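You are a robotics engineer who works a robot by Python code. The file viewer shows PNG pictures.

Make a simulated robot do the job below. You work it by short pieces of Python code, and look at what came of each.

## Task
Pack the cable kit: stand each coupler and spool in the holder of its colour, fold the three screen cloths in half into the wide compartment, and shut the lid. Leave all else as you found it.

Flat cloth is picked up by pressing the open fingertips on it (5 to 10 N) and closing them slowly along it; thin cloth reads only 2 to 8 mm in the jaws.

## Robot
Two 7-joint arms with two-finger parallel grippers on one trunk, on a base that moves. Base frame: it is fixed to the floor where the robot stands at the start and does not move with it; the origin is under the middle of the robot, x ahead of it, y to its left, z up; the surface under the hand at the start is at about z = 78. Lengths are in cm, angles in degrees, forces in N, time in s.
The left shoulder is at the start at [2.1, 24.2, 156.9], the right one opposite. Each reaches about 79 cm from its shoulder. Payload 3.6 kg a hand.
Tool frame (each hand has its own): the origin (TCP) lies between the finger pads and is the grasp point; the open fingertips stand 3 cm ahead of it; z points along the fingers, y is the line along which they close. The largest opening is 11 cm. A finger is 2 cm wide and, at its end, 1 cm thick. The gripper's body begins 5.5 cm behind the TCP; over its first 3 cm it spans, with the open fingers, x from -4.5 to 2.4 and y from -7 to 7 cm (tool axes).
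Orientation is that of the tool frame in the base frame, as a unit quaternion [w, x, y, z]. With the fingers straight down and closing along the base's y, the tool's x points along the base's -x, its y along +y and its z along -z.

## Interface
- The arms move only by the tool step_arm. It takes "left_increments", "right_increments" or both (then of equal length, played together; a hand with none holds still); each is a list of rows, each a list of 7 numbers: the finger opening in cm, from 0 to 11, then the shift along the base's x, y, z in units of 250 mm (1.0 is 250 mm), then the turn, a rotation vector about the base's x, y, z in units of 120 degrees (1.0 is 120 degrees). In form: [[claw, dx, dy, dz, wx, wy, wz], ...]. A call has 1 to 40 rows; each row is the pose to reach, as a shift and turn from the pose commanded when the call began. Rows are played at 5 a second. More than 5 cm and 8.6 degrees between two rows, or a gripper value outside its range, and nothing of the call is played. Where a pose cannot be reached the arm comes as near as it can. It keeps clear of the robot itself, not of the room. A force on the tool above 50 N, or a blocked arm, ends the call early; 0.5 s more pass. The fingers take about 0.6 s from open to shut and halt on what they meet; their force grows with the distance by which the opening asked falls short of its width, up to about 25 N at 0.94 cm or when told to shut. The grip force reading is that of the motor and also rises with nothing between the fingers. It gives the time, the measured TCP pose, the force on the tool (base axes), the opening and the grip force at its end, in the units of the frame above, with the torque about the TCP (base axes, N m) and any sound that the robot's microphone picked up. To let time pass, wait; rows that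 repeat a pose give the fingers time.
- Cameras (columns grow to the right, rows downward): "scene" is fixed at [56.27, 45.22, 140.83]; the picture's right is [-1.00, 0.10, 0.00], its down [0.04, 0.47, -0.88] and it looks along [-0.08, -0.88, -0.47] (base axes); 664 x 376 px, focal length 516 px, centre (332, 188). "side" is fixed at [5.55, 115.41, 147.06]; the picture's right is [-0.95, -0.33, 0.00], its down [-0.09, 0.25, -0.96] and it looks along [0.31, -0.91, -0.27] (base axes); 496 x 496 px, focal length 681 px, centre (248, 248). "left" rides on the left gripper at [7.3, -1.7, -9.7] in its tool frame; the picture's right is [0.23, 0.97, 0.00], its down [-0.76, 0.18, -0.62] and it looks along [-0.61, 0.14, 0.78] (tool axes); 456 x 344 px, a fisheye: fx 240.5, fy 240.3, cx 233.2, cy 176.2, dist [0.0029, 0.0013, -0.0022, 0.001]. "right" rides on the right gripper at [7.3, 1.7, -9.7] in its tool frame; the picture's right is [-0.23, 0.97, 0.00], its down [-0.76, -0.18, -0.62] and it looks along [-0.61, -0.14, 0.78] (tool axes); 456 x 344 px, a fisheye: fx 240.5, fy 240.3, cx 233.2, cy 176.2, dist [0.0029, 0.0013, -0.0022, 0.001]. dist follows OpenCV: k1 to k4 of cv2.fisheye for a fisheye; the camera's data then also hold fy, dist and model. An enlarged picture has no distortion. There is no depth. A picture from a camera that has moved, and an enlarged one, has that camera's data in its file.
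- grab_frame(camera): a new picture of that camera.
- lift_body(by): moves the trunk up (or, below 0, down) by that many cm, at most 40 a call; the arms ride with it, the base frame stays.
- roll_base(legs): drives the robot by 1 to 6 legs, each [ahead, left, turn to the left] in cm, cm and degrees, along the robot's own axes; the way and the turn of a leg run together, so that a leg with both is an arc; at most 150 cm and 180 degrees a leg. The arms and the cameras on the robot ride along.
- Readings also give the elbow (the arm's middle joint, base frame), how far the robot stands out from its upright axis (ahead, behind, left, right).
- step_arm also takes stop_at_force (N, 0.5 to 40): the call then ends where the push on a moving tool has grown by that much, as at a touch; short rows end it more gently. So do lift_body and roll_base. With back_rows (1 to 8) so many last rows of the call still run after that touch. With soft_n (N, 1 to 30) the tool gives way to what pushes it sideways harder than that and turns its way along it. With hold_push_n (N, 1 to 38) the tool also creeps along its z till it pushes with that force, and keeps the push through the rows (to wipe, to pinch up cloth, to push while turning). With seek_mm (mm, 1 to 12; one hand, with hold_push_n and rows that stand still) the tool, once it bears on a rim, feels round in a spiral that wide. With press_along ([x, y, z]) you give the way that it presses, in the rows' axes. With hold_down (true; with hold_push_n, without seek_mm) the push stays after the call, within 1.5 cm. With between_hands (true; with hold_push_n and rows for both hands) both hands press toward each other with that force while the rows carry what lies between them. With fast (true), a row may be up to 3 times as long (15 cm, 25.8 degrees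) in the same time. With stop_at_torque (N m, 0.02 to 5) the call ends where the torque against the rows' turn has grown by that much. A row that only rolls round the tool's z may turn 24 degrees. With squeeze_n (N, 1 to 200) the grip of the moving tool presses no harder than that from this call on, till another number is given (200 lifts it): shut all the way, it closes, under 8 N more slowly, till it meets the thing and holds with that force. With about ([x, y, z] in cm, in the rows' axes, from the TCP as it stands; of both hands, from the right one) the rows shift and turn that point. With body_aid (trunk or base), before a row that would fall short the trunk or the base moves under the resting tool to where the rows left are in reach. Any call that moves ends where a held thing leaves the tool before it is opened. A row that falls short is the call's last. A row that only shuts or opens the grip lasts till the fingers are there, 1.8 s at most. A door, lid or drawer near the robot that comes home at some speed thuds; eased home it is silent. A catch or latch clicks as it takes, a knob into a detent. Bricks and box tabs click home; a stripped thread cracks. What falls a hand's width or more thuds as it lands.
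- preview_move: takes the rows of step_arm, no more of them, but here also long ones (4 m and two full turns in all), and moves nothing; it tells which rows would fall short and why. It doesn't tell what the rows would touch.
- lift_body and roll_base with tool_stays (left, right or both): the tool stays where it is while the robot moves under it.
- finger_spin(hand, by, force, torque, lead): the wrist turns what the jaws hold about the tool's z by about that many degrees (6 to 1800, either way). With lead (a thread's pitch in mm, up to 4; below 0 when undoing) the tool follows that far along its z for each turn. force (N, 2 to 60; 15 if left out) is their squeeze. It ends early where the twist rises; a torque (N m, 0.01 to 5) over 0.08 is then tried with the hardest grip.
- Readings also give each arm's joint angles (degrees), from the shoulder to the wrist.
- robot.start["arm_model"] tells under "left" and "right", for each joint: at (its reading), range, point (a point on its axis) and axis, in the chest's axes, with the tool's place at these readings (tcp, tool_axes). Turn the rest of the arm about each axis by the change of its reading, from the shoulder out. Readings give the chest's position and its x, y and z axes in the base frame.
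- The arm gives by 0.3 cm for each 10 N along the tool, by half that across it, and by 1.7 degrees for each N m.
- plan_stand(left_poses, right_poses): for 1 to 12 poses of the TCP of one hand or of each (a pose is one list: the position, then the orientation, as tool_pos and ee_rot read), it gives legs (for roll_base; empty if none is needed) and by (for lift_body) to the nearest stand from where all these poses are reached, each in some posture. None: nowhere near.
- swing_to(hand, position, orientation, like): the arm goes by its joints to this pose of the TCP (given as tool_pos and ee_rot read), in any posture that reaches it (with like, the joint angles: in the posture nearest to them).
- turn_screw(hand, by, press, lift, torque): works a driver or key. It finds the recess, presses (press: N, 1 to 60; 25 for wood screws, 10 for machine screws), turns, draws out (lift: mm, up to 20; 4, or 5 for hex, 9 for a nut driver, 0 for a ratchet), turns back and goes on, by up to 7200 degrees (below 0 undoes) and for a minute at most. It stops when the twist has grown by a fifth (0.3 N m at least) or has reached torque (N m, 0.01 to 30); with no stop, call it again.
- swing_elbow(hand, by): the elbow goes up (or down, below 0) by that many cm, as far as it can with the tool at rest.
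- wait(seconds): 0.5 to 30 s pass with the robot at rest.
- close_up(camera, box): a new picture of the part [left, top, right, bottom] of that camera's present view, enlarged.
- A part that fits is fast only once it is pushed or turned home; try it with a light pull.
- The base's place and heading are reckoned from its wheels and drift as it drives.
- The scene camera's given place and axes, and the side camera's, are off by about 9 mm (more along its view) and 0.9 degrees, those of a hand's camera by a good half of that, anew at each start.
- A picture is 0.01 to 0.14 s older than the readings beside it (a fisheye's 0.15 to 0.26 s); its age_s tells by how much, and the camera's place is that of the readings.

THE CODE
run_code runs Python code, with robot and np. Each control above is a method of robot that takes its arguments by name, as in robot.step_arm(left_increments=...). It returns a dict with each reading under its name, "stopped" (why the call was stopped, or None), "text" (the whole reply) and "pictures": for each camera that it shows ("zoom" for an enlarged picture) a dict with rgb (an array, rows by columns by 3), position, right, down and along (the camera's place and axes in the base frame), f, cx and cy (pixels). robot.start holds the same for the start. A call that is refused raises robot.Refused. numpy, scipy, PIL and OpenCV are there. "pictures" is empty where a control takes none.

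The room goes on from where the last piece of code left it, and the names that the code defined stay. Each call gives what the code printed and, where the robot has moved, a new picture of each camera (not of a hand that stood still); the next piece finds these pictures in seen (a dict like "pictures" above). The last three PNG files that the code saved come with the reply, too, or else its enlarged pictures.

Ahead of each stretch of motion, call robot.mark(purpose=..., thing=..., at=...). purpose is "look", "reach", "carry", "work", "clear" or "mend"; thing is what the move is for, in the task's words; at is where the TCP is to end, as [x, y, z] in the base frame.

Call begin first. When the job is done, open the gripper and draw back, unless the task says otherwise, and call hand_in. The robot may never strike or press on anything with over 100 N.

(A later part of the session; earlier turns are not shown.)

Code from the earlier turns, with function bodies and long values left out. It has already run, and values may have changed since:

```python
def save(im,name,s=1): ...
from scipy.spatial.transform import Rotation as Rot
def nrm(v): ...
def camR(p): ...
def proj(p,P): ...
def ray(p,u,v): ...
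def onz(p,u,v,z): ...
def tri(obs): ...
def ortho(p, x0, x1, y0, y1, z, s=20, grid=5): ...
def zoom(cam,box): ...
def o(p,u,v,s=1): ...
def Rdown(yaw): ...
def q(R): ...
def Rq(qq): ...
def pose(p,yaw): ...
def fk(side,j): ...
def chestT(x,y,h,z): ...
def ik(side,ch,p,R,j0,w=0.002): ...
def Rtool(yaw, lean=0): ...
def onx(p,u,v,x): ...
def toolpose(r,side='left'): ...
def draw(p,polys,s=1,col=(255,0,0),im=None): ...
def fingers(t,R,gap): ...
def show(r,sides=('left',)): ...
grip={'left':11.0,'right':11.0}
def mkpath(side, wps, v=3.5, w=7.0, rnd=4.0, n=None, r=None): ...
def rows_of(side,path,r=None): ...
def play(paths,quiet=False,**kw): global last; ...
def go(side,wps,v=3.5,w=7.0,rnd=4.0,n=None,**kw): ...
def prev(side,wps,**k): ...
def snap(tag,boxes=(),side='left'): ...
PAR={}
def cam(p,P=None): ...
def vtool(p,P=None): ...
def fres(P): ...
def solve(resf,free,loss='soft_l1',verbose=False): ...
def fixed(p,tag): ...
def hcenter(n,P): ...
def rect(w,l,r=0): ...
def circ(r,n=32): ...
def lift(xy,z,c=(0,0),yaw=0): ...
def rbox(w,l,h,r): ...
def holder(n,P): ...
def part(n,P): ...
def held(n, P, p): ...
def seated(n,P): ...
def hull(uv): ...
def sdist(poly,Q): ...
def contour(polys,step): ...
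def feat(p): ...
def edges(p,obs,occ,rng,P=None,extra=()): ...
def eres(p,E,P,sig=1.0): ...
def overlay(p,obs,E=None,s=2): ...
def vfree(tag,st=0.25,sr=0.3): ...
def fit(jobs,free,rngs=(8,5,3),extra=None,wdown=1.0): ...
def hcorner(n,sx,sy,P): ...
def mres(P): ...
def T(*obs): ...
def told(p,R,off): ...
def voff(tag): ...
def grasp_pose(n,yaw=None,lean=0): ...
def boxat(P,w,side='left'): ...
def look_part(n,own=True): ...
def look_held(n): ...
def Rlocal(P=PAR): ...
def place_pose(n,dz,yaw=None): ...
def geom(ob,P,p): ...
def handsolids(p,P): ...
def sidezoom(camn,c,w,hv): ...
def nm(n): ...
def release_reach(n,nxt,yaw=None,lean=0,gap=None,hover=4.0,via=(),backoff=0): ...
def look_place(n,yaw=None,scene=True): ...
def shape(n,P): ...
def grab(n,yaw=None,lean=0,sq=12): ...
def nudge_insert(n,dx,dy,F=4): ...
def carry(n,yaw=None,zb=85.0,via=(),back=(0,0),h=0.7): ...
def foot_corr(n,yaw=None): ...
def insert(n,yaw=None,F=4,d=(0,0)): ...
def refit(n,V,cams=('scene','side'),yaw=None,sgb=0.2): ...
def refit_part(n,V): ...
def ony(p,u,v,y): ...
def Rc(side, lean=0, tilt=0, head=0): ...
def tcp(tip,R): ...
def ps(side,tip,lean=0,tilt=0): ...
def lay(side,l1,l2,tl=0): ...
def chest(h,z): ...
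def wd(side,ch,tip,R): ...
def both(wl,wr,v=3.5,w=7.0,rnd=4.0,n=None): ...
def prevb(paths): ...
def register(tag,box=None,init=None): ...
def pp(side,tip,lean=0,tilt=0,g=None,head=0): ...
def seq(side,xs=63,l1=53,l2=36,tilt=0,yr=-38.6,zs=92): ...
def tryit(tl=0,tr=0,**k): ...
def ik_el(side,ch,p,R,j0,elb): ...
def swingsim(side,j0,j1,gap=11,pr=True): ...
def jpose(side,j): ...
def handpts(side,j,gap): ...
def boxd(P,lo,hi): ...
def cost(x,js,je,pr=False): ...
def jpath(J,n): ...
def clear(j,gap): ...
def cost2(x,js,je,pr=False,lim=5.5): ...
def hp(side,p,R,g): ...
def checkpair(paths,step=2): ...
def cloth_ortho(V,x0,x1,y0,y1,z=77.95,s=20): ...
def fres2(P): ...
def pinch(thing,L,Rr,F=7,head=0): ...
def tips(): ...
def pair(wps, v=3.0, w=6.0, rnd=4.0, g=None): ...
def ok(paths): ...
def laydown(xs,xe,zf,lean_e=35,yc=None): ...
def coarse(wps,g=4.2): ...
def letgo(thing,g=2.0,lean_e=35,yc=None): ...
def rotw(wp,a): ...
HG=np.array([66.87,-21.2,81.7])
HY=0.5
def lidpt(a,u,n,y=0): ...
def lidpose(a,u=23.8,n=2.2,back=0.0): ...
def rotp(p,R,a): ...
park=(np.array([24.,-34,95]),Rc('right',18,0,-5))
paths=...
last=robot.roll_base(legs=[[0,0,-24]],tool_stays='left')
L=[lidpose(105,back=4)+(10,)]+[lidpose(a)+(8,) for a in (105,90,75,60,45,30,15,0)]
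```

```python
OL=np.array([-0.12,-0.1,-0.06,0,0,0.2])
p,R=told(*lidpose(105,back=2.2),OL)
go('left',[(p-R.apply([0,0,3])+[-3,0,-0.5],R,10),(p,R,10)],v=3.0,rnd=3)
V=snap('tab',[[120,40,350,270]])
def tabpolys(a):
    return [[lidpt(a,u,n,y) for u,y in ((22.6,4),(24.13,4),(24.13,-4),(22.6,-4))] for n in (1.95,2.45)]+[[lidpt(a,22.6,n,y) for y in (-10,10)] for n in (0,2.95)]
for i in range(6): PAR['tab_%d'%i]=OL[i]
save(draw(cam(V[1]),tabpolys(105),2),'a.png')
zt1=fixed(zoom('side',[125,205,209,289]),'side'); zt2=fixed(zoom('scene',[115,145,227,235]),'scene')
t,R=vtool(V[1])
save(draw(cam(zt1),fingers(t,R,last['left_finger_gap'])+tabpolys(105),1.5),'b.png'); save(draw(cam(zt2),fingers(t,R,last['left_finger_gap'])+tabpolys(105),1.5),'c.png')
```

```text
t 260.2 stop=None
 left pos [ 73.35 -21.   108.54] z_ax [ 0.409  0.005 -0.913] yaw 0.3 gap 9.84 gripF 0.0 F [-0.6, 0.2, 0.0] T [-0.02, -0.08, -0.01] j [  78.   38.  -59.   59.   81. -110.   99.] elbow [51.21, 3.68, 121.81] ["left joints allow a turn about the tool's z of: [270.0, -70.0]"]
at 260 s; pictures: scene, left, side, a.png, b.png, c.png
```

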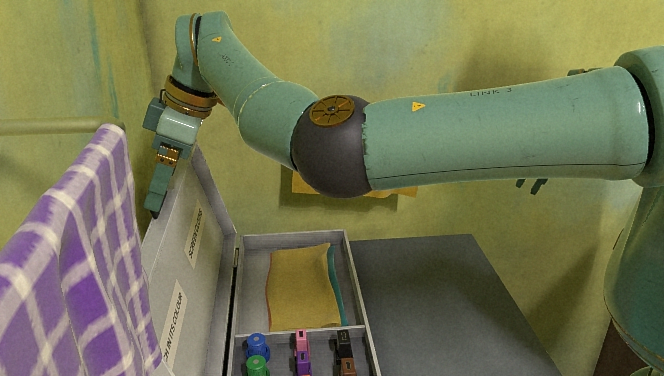

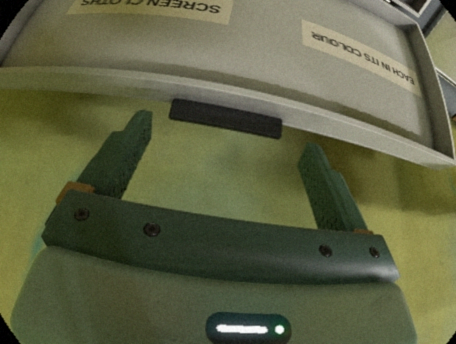

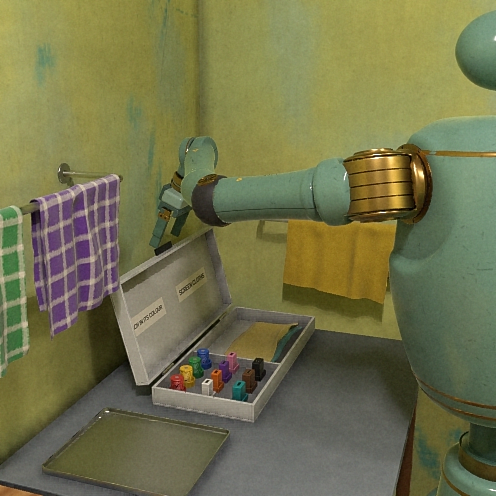

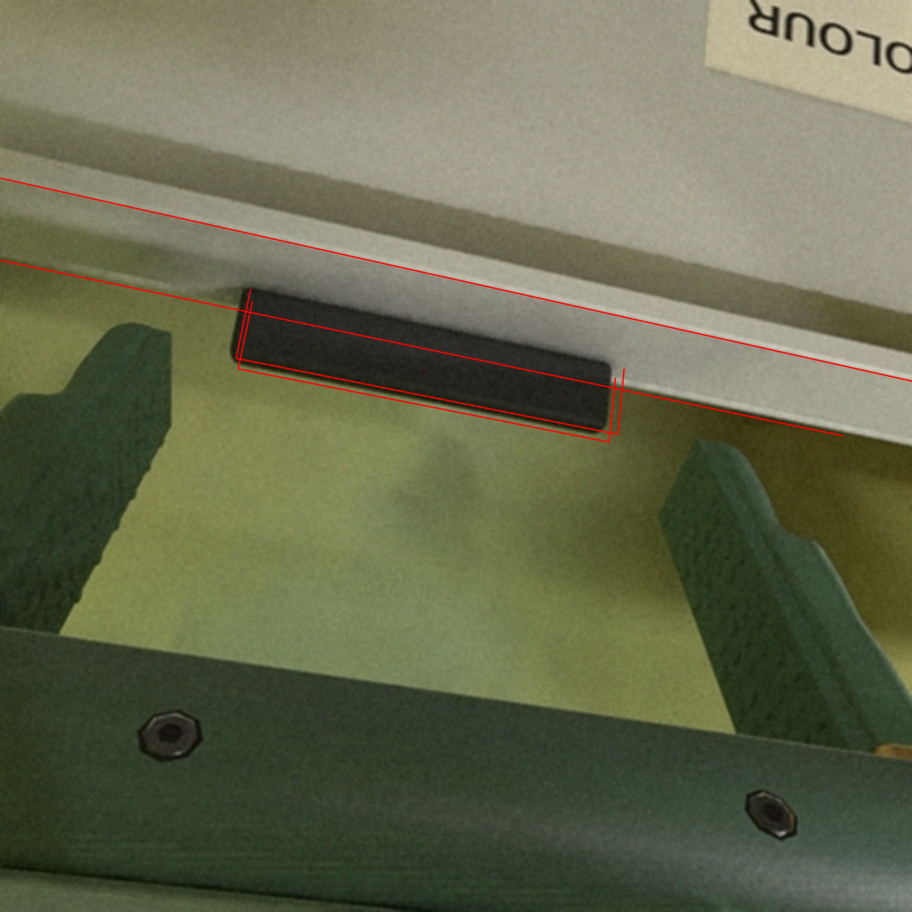

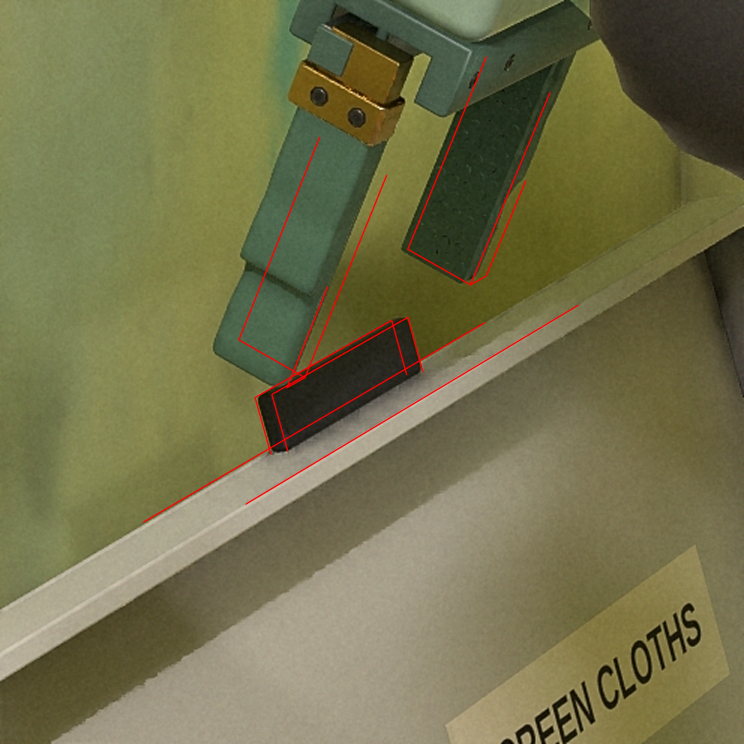

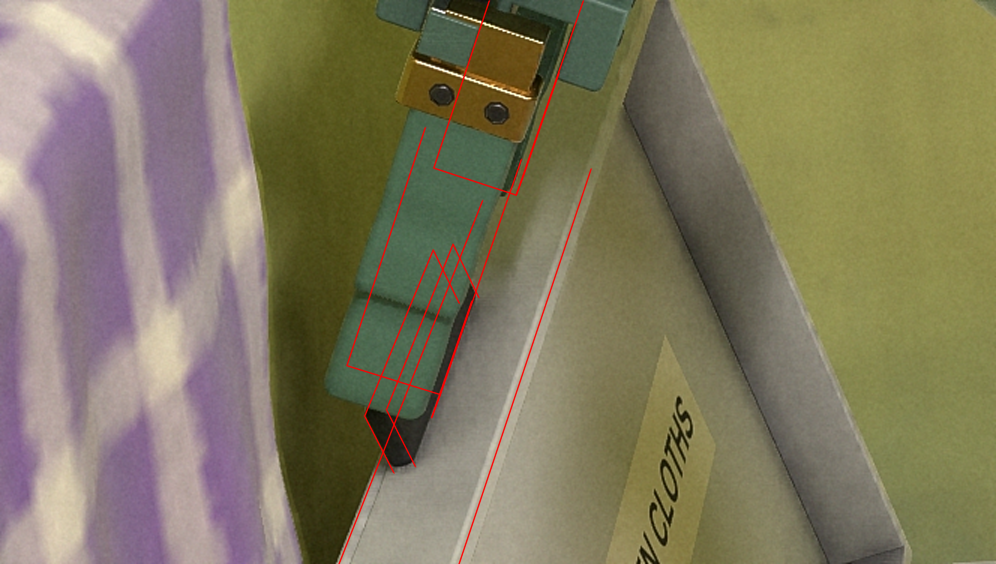

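```python
OL=np.array([0.1,0.1,0.03,0,0,0.2])
p,R=told(*lidpose(105),OL)
go('left',[(p,R,10)],v=1.2,stop_at_force=4)
if not last['stopped']:
    t,R=toolpose(last); play({'left':[(t,R,8.6),(t,R,0.0),(t,R,0.0)]},squeeze_n=18)
V=snap('tab2',[[120,60,350,290]]); save(V[1],'a.png',1.5)
zt1=fixed(zoom('side',[125,205,209,289]),'side'); zt2=fixed(zoom('scene',[115,145,227,235]),'scene'); save(zt1,'b.png',1.5); save(zt2,'c.png',1.5)
```

```text
t 261.6 stop=None
 left pos [ 74.04 -21.28 106.4 ] z_ax [ 0.407 -0.003 -0.913] yaw 0.3 gap 9.84 gripF 0.0 F [-0.1, 0.1, 0.0] T [0.0, -0.02, 0.0] j [  76.   37.  -59.   56.   78. -104.   96.] elbow [50.9, 3.22, 121.12] ["left joints allow a turn about the tool's z of: [260.0, -80.0]"]
t 263.2 stop=None
 left pos [ 74.03 -21.29 106.38] z_ax [ 0.405 -0.001 -0.914] yaw 0.3 gap 7.98 gripF 15.5 F [-2.0, 1.3, 0.2] T [-0.03, 0.04, 0.0] j [  77.   37.  -59.   55.   78. -104.   95.] elbow [50.81, 3.09, 121.09] ["left joints allow a turn about the tool's z of: [260.0, -80.0]"]
at 263 s; pictures: scene, left, side, a.png, b.png, c.png
```

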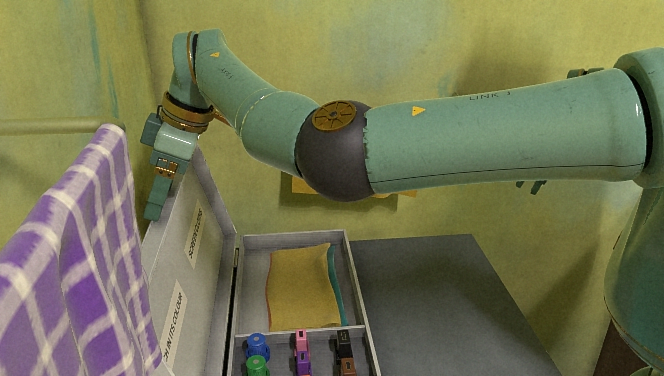

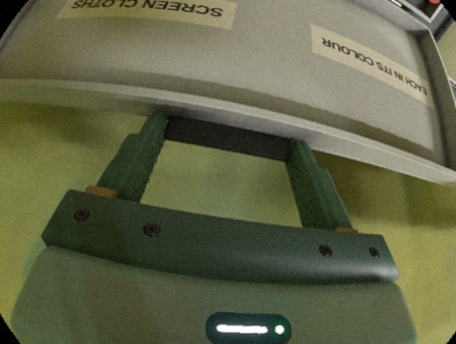

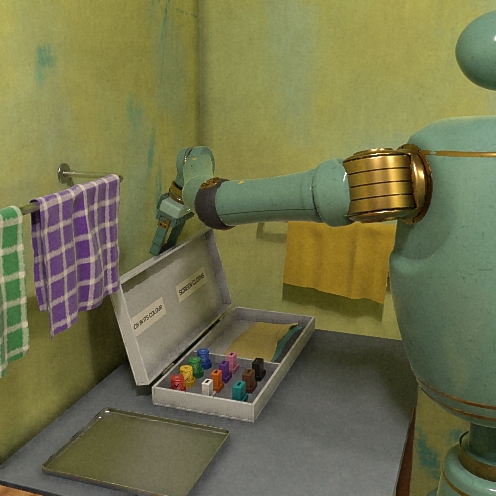

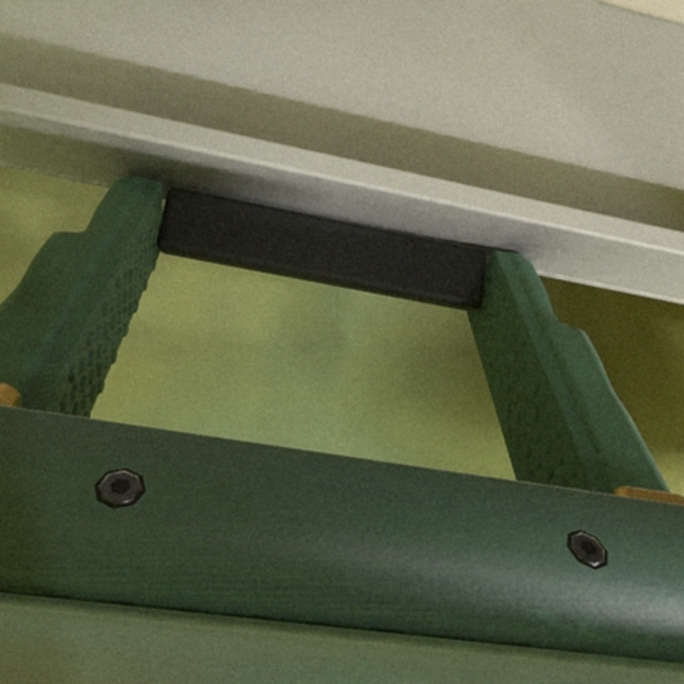

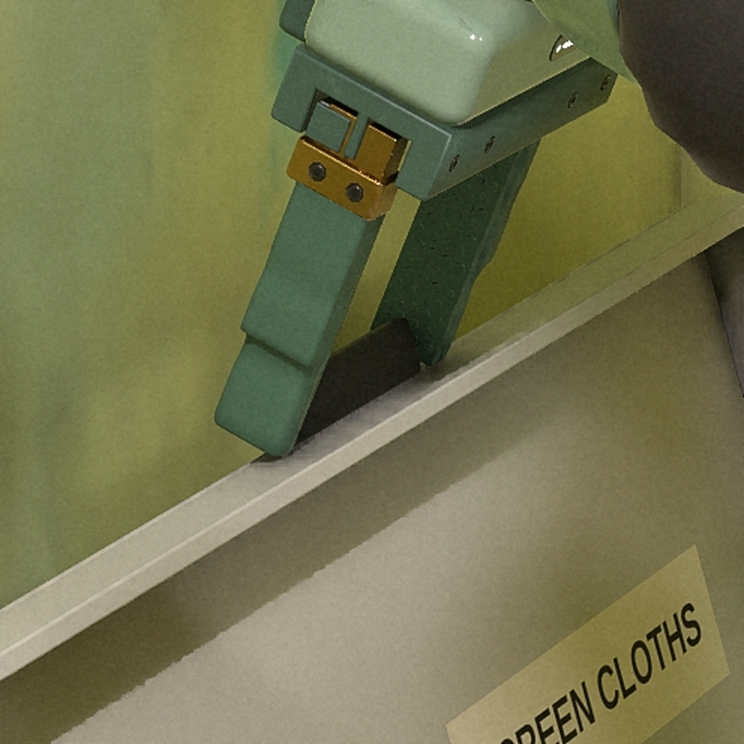

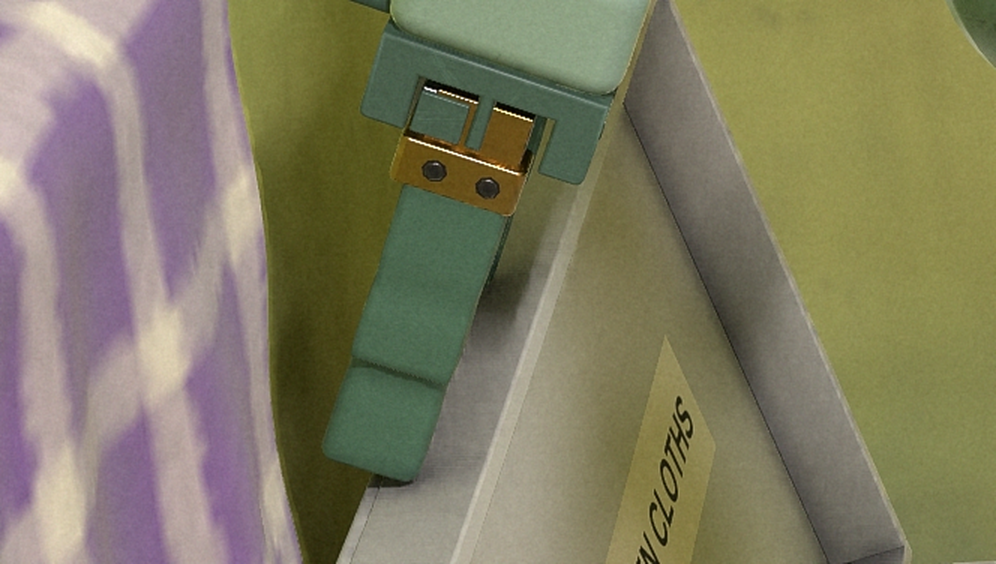

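```python
def OLa(a): return np.array([np.interp(a,[0,105],[b,c]) for b,c in zip([-0.12,-0.05,-0.1,0,0,0.2],[0.1,0.1,0.03,0,0,0.2])])
def arc(angles,du=0,**kw):
    path=[told(*lidpose(a,u=23.8+du),OLa(a))+(0.0,) for a in angles]
    r=play({'left':path},**kw); a=np.radians(angles[-1]); F=np.array(r['left_force'])
    print('radial out %.1f  toward open %.1f'%(F@[-np.cos(a),0,np.sin(a)],F@[np.sin(a),0,np.cos(a)])); return r
robot.mark(purpose='work',thing='lid',at=[float(a) for a in lidpose(0)[0]])
r=arc([104,103,102,101,100,99,98,97],stop_at_force=10)
if not r['stopped'] and np.linalg.norm(r['left_force'])<8:
    r=arc([95,92,88,84,80,76,72,68,64,60,57,55])
V=snap('tab3',[[120,60,350,290]]); save(V[1],'a.png',1.5)
save(zoom('side',[150,200,300,350]),'b.png',1.5)
```

```text
t 265.3 stop=None
 left pos [ 70.74 -21.3  107.26] z_ax [ 0.442  0.    -0.897] yaw 0.1 gap 7.99 gripF 15.4 F [0.9, -2.3, -2.8] T [-0.11, -0.08, -0.06] j [  74.   40.  -60.   70.   81. -112.  107.] elbow [51.3, 5.32, 120.47] ["left joints allow a turn about the tool's z of: [280.0, -60.0]"]
radial out -2.7  toward open 1.2
t 267.9 stop=None
 left pos [ 53.57 -21.34 104.57] z_ax [ 0.617  0.008 -0.787] yaw 0.5 gap 7.99 gripF 15.1 F [1.6, -3.4, -3.4] T [-0.16, -0.07, 0.03] j [  70.   41.  -74.  108.   90. -140.  160.] elbow [50.69, 6.12, 117.99] ["left joints allow a turn about the tool's z of: [330.0, -10.0]"]
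radial out -3.7  toward open -0.6
at 268 s; pictures: scene, left, side, a.png, b.png
```

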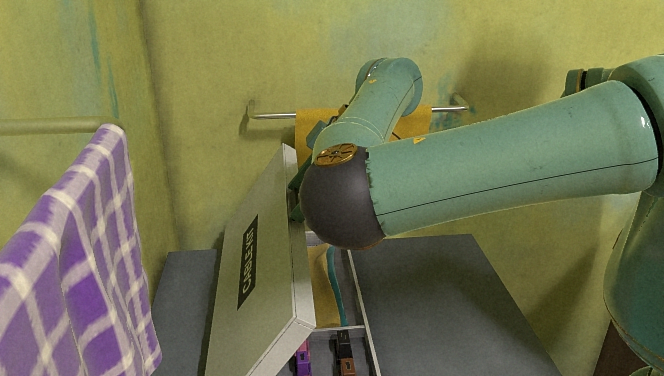

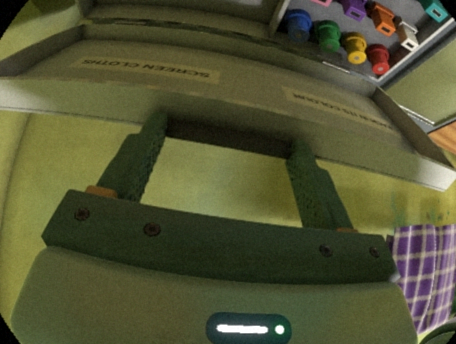

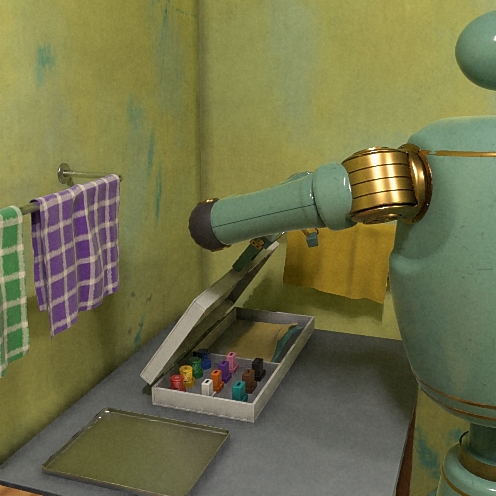

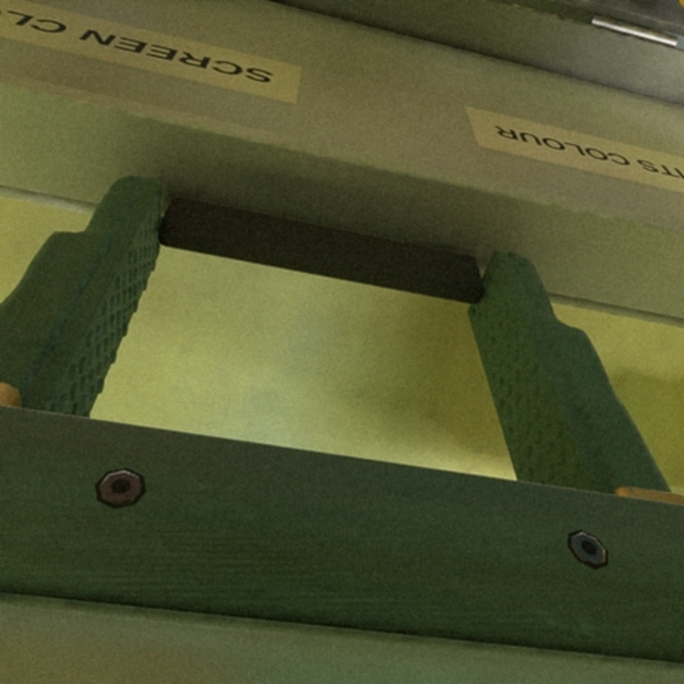

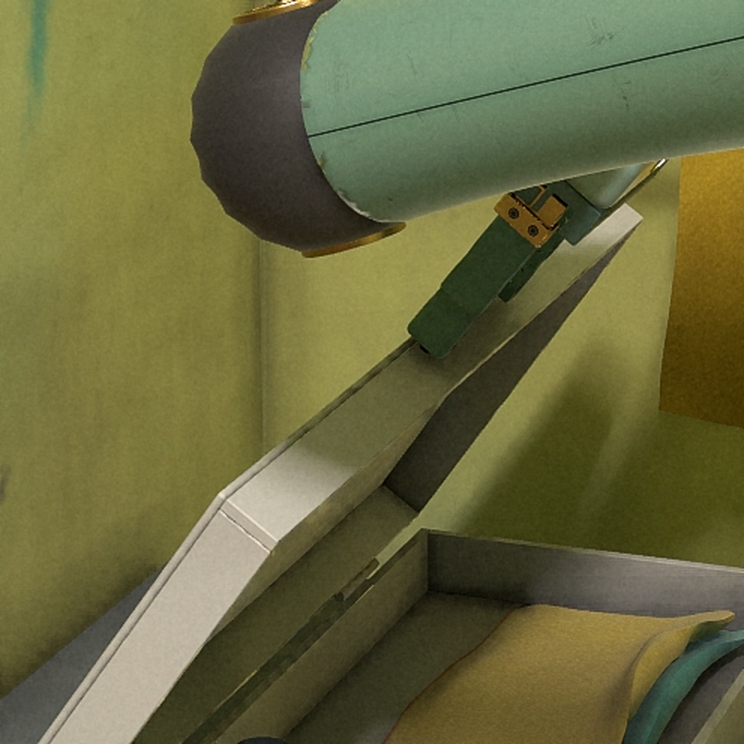

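```python
def OLa(a): return np.array([np.interp(a,[0,105],[b,c]) for b,c in zip([-0.12,0.05,-0.1,0,0,0.2],[0.1,0.2,0.03,0,0,0.2])])
angs=[53,50,46,42,38,34,30,26,22,18,15,12,10,9]
txt=robot.preview_move(left_increments=rows_of('left',[told(*lidpose(a,u=23.7),OLa(a))+(0.0,) for a in angs+[5,0]]))['text']; print(txt)
if txt.startswith('every'): r=arc(angs,du=-0.1)
V=snap('tab4',[[120,60,350,290]]); save(V[1],'a.png',1.5)
save(zoom('side',[180,290,330,440]),'b.png',1.5); save(zoom('scene',[280,240,440,376]),'c.png',1.5)
```

```text
every row is in reach
t 271.2 stop=None
 left pos [ 41.72 -21.65  89.35] z_ax [ 0.782 -0.002 -0.623] yaw 0.1 gap 7.99 gripF 15.3 F [0.6, -5.3, -1.9] T [0.19, 0.06, 0.14] j [  31.   19.  -64.  100.   40. -145.  159.] elbow [37.09, 5.6, 101.3] ["left joints allow a turn about the tool's z of: [360.0, -60.0]"]
radial out -0.9  toward open -1.8
at 271 s; pictures: scene, left, side, a.png, b.png, c.png
```

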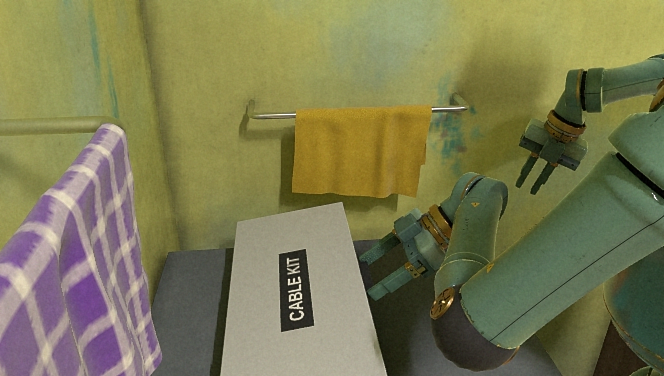

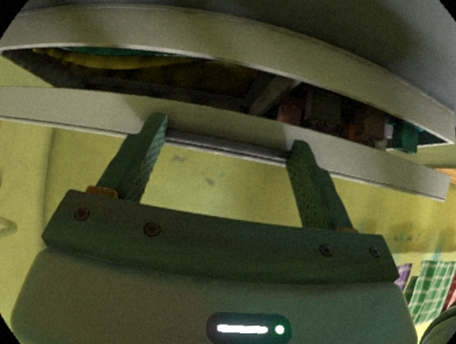

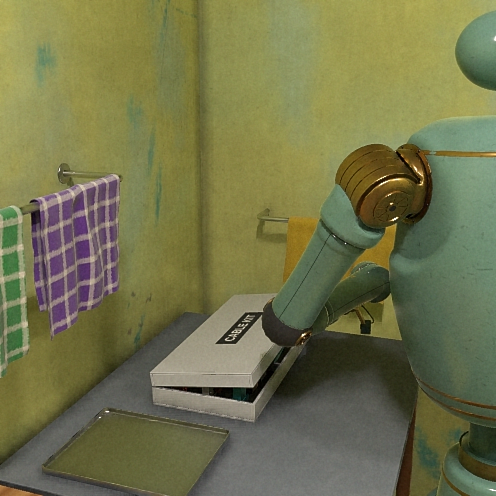

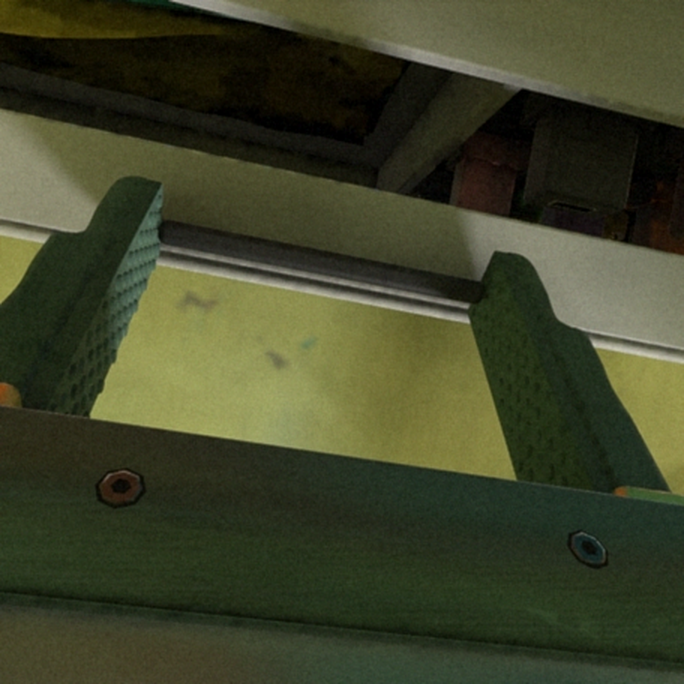

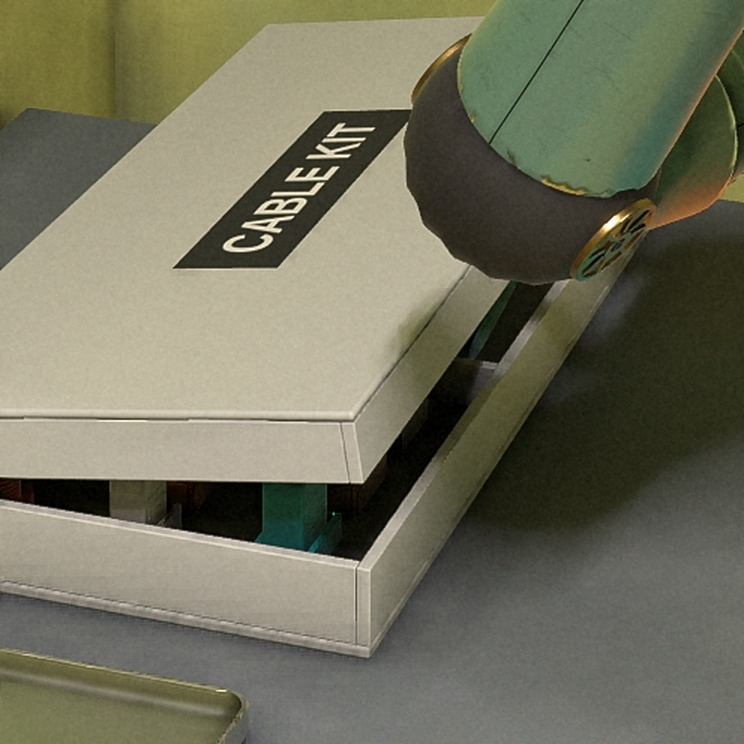

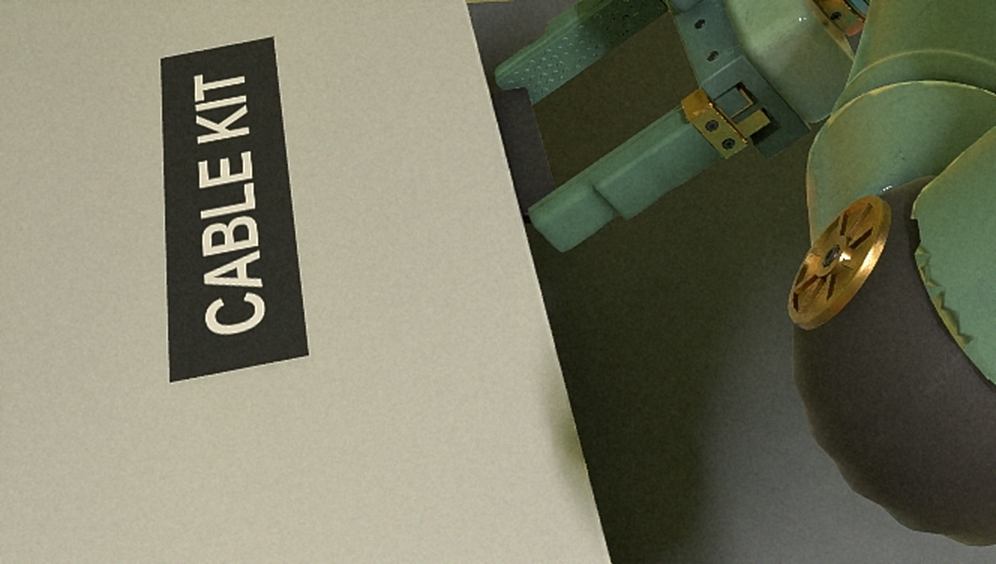

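```python
def OLa(a): return np.array([-0.12,0.22,-0.1,0,0,0.2])
r=arc([8,7,6,5,4,3,2.2,1.5,0.9,0.4,0,-0.4,-0.8,-1.2,-1.6],du=-0.1,stop_at_force=9)
V=snap('tab5',[[120,40,350,270]]); save(V[1],'a.png',1.5)
save(zoom('side',[140,340,280,440]),'b.png',2)
```

```text
t 273.8 stop=stopped in row 10 (left hand): the force on the tool changed by as much as was asked; the commanded pose now lies on the row's line, as far along as the tool got
 left pos [ 41.16 -21.64  86.51] z_ax [ 0.812 -0.005 -0.584] yaw -0.0 gap 7.98 gripF 15.1 F [-1.3, -4.6, 2.9] T [0.15, -0.08, 0.2] j [  25.   15.  -60.   94.   21. -134.  150.] elbow [33.7, 6.31, 99.48] ["left joints allow a turn about the tool's z of: [360.0, -60.0]", "stopped in row 10 (left hand): the force on the tool changed by as much as was asked; the commanded pose now lies on the row's line, as far along as the tool got"]
radial out 1.2  toward open 2.9
at 274 s; pictures: scene, left, side, a.png, b.png
```

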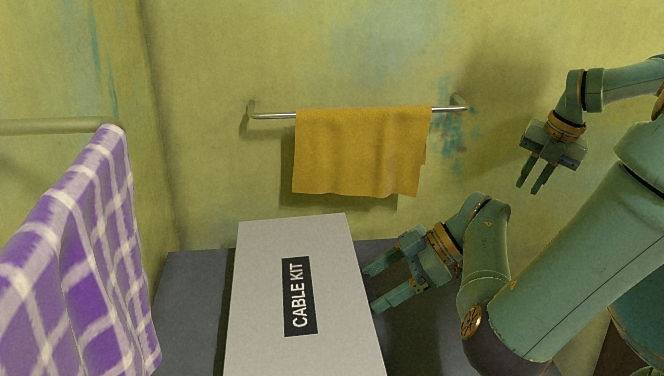

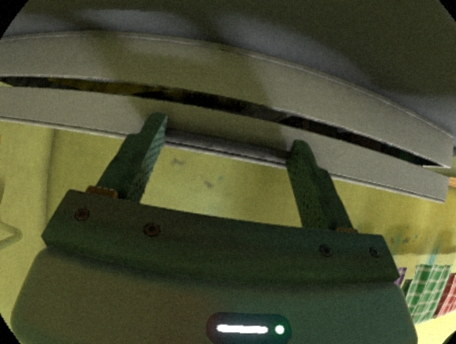

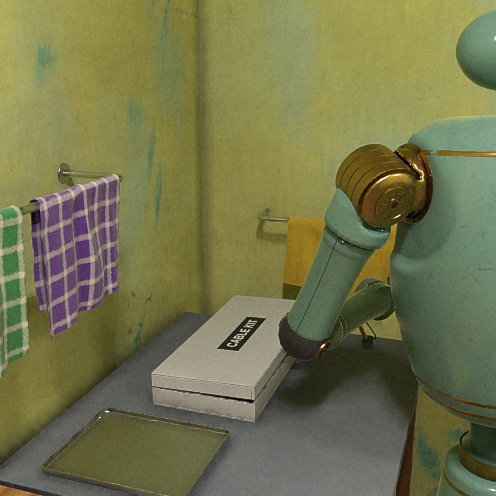

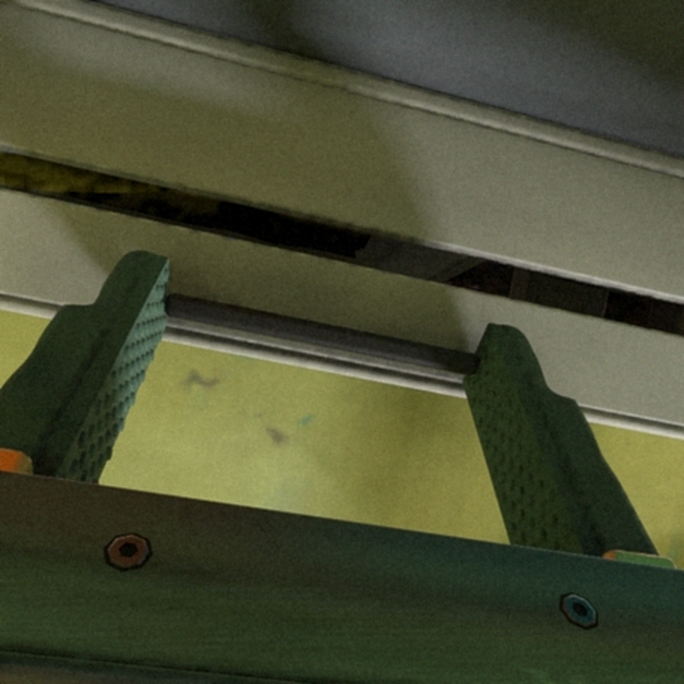

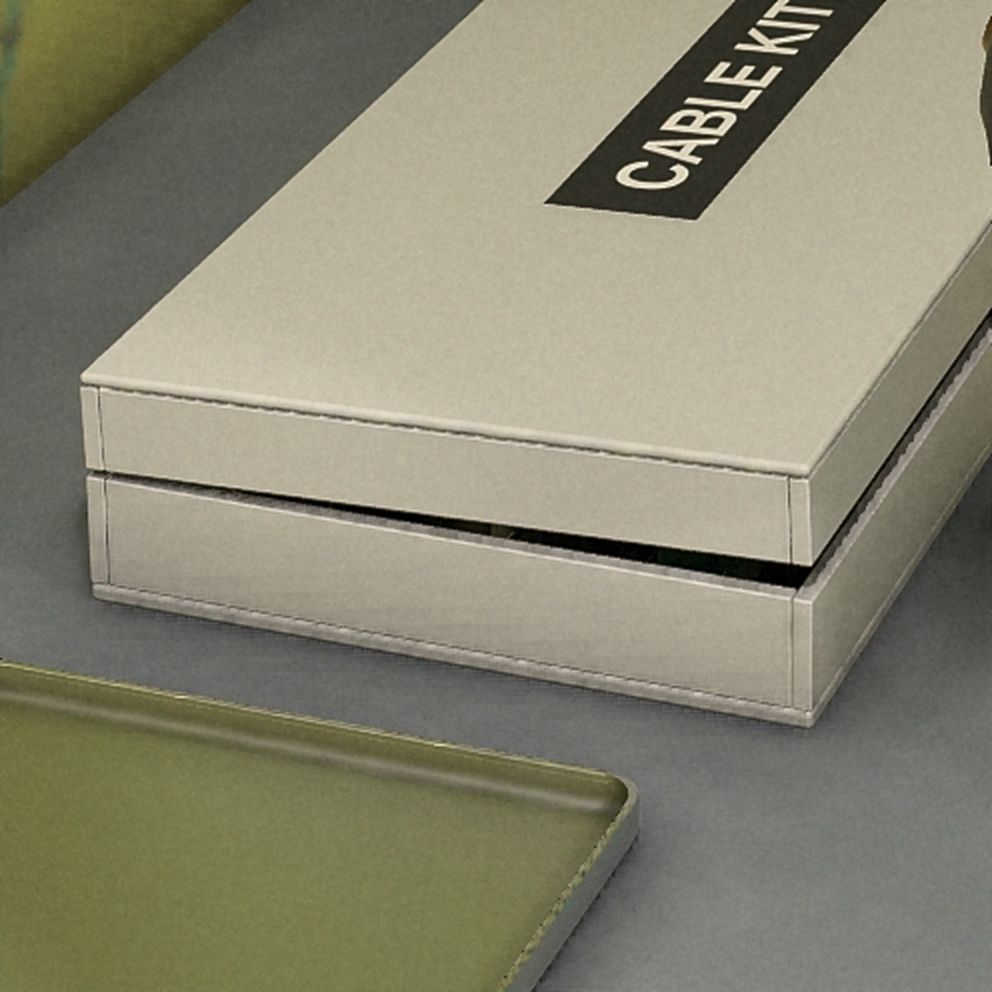

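```python
r=arc([1.9,1.4,0.9,0.4,0,-0.4,-0.8,-1.2,-1.6,-2.0],du=-0.1,stop_at_force=24,squeeze_n=200)
print(r['text'].split('\n')[-3:])
V=snap('tab6',[[120,40,350,270]]); save(V[1],'a.png',1.5)
save(zoom('side',[140,340,280,440]),'b.png',2)
```

```text
t 276.8 stop=stopped in row 10 (left hand): the force on the tool changed by as much as was asked; the commanded pose now lies on the row's line, as far along as the tool got
 left pos [ 41.06 -21.67  85.41] z_ax [ 0.815  0.005 -0.579] yaw 0.4 gap 7.99 gripF 25.1 F [-4.1, 0.1, -4.5] T [0.32, 0.08, 0.7] j [  25.   14.  -61.   91.   20. -132.  150.] elbow [33.31, 5.99, 99.4] ["left joints allow a turn about the tool's z of: [360.0, -60.0]", 'heard: click', "stopped in row 10 (left hand): the force on the tool changed by as much as was asked; the commanded pose now lies on the row's line, as far along as the tool got"]
radial out 4.3  toward open -4.4
['chest axes: [[0.6439, -0.7611, -0.0774], [0.7635, 0.6459, 0.0003], [0.0498, -0.0593, 0.997]]', 'heard: click', "stopped in row 10 (left hand): the force on the tool changed by as much as was asked; the commanded pose now lies on the row's line, as far along as the tool got"]
at 277 s; pictures: scene, left, side, a.png, b.png
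```

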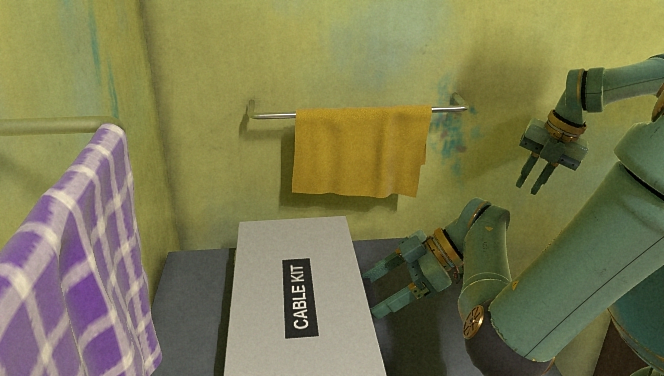

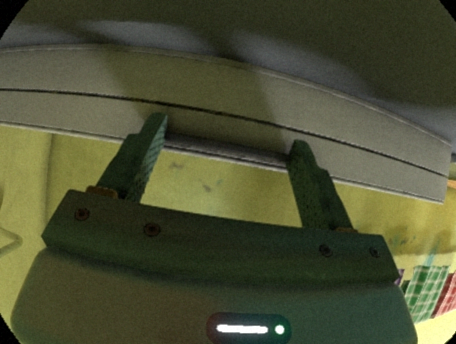

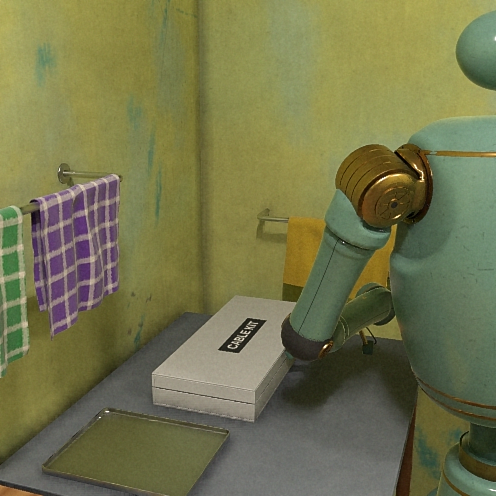

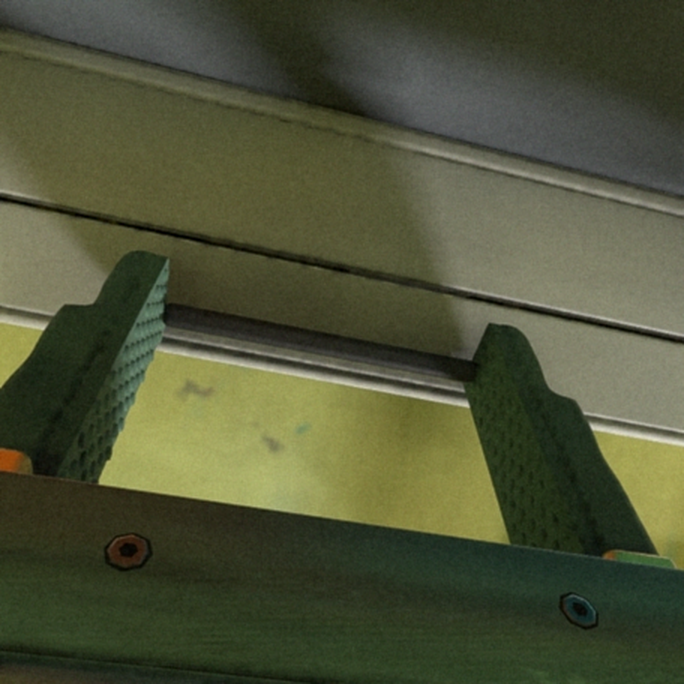

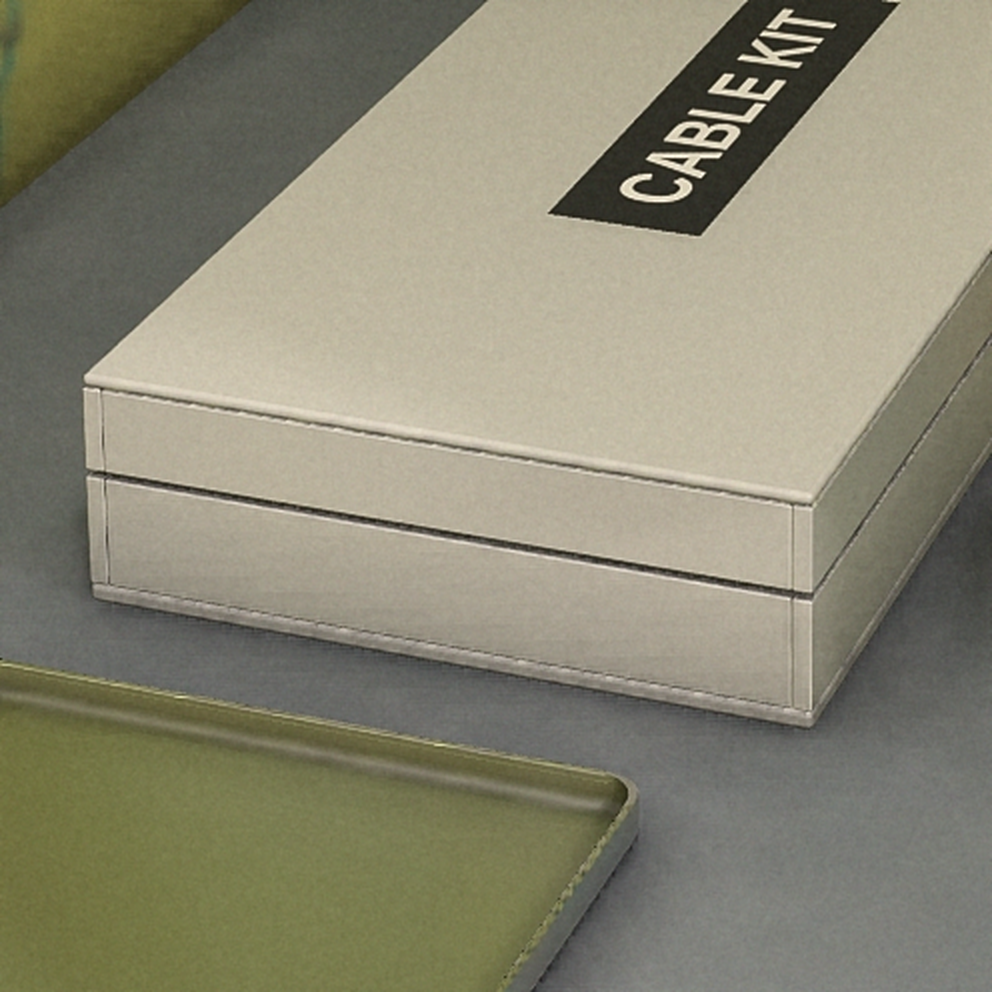

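```python
t,R=toolpose(last,'left')
print(t, R.as_matrix().round(3), grip)
print(last['text'])
```

```text
[ 41.06 -21.67  85.41] [[-0.579 -0.006  0.815]
 [-0.004  1.     0.005]
 [-0.815 -0.001 -0.579]] {'left': 0.0, 'right': 2.0}
t: 276.8
left_tool_pos: [41.06, -21.67, 85.41]
left_ee_rot: [0.459, -0.003, 0.889, 0.001]
left_force: [-4.1, 0.1, -4.5]
left_wrist_torque: [0.32, 0.08, 0.7]
left_finger_gap: 7.99
left_gripper_force: 25.1
left_joint angles: [24.8, 14.1, -60.6, 91.1, 19.7, -131.8, 149.6]
left_elbow: [33.31, 5.99, 99.4]
right_tool_pos: [8.26, -40.76, 94.98]
right_ee_rot: [0.078, -0.506, 0.848, -0.135]
right_force: [0.0, 0.2, 0.3]
right_wrist_torque: [0.01, 0.01, -0.02]
right_finger_gap: 2.01
right_gripper_force: 0.0
right_joint angles: [50.9, 56.4, -73.9, 131.3, 72.8, -93.7, -10.1]
right_elbow: [-24.5, -46.31, 114.89]
left joints allow a turn about the tool's z of: [360.0, -60.0]
trunk travel left (down, up): [-39.4, 37.0]
robot x, y, heading: [0.08, 0.05, -49.8]
stands out: [49.0, 32.0, 36.0, 55.0]
chest position: [1.79, -2.16, 127.96]
chest axes: [[0.6439, -0.7611, -0.0774], [0.7635, 0.6459, 0.0003], [0.0498, -0.0593, 0.997]]
heard: click
stopped in row 10 (left hand): the force on the tool changed by as much as was asked; the commanded pose now lies on the row's line, as far along as the tool got
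at 277 s; pictures: none, as the robot has not moved
```

```python
t,R=toolpose(last,'left')
wps=[(t-R.apply([0,0,4.5]),R,10.5),([34,-19.5,95],Rtool(0,45),10.5)]
grip_backup=dict(grip)
grip['left']=10.5
p=[(t,R,10.5)]+mkpath('left',wps)
grip.update(grip_backup)
for q in p: print(np.round(q[0],1),q[2])
ok({'left':p})
a=robot.grab_frame(camera='side'); b=robot.grab_frame(camera='scene'); c=robot.grab_frame(camera='left')
from PIL import Image
Image.fromarray(a['pictures']['side']['rgb']).save('a.png');Image.fromarray(b['pictures']['scene']['rgb']).save('b.png');Image.fromarray(c['pictures']['left']['rgb']).save('c.png')
```

```text
[ 41.1 -21.7  85.4] 10.5
[ 40.  -21.7  86.2] 10.5
[ 37.9 -21.5  87.9] 10.5
[ 36.4 -21.   90.1] 10.5
[ 35.2 -20.3  92.6] 10.5
[ 34.4 -19.7  94.2] 10.5
[ 34.  -19.5  95. ] 10.5
7 every row is in reach
at 277 s; pictures: scene, side, a.png, b.png, c.png
```

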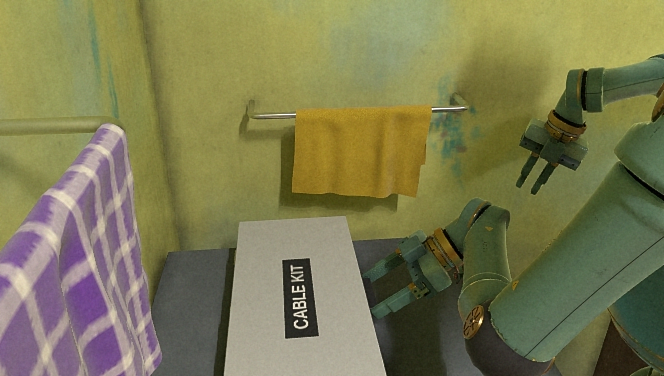

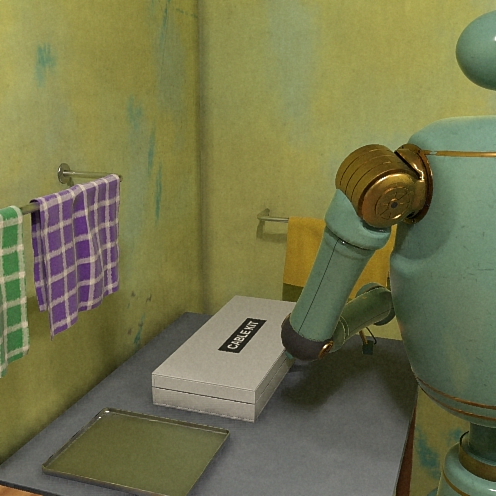

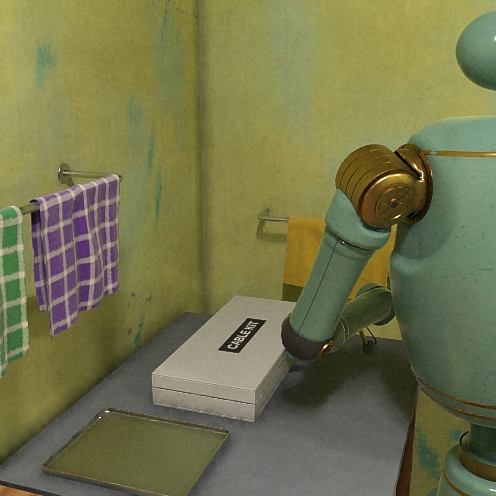

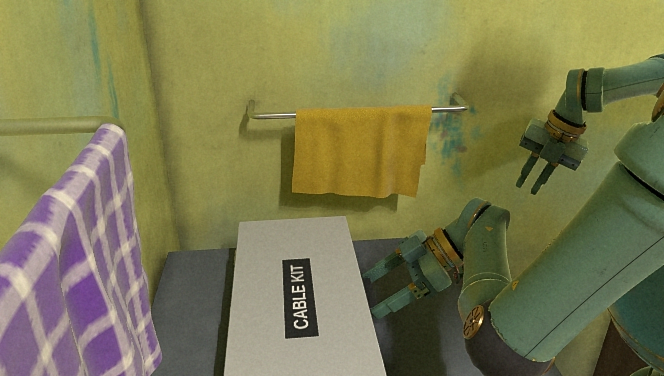

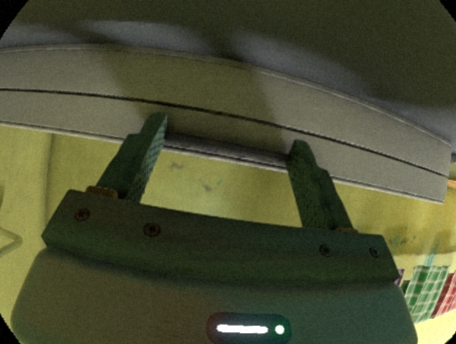

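```python
robot.mark(purpose='clear',thing='lid',at=[34,-19.5,95])
tr,Rr=toolpose(last,'right')
pl=[(t,R,10.5)]+p
pr=[(tr,Rr,10.5)]*len(pl)
play({'left':pl,'right':pr})
print(last['text'])
```

```text
t 280.3 stop=None
 left pos [ 34.14 -19.44  95.13] z_ax [ 0.706 -0.003 -0.708] yaw -0.3 gap 10.49 gripF 0.0 F [0.1, 0.0, 0.0] T [0.01, 0.01, 0.0] j [   8.   -2.  -42.  116.   11. -147.  129.] elbow [22.02, 7.1, 96.91]
 right pos [  8.27 -40.76  94.95] z_ax [ 0.268 -0.148 -0.952] yaw 61.7 gap 10.51 gripF 0.1 F [-0.1, 0.6, 0.2] T [-0.06, 0.0, -0.03] j [ 51.  56. -74. 131.  73. -94. -10.] elbow [-24.5, -46.31, 114.89] ["left joints allow a turn about the tool's z of: [320.0, -10.0]", "right joints allow a turn about the tool's z of: [190.0, -160.0]"]
t: 280.3
left_tool_pos: [34.14, -19.44, 95.13]
left_ee_rot: [0.382, 0.002, 0.924, -0.001]
left_force: [0.1, 0.0, 0.0]
left_wrist_torque: [0.01, 0.01, 0.0]
left_finger_gap: 10.49
left_gripper_force: 0.0
left_joint angles: [7.9, -1.5, -42.5, 116.2, 11.3, -147.2, 129.3]
left_elbow: [22.02, 7.1, 96.91]
right_tool_pos: [8.27, -40.76, 94.95]
right_ee_rot: [0.078, -0.506, 0.848, -0.134]
right_force: [-0.1, 0.6, 0.2]
right_wrist_torque: [-0.06, 0.0, -0.03]
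right_finger_gap: 10.51
right_gripper_force: 0.1
right_joint angles: [50.9, 56.3, -73.8, 131.2, 72.9, -93.6, -10.2]
right_elbow: [-24.5, -46.31, 114.89]
left joints allow a turn about the tool's z of: [320.0, -10.0]
right joints allow a turn about the tool's z of: [190.0, -160.0]
trunk travel left (down, up): [-39.3, 37.0]
robot x, y, heading: [0.09, 0.04, -49.8]
stands out: [44.0, 32.0, 31.0, 55.0]
chest position: [1.81, -2.13, 127.96]
chest axes: [[0.6439, -0.7612, -0.0773], [0.7635, 0.6458, 0.0001], [0.0498, -0.0591, 0.997]]
at 280 s; pictures: scene, right, left, side
```

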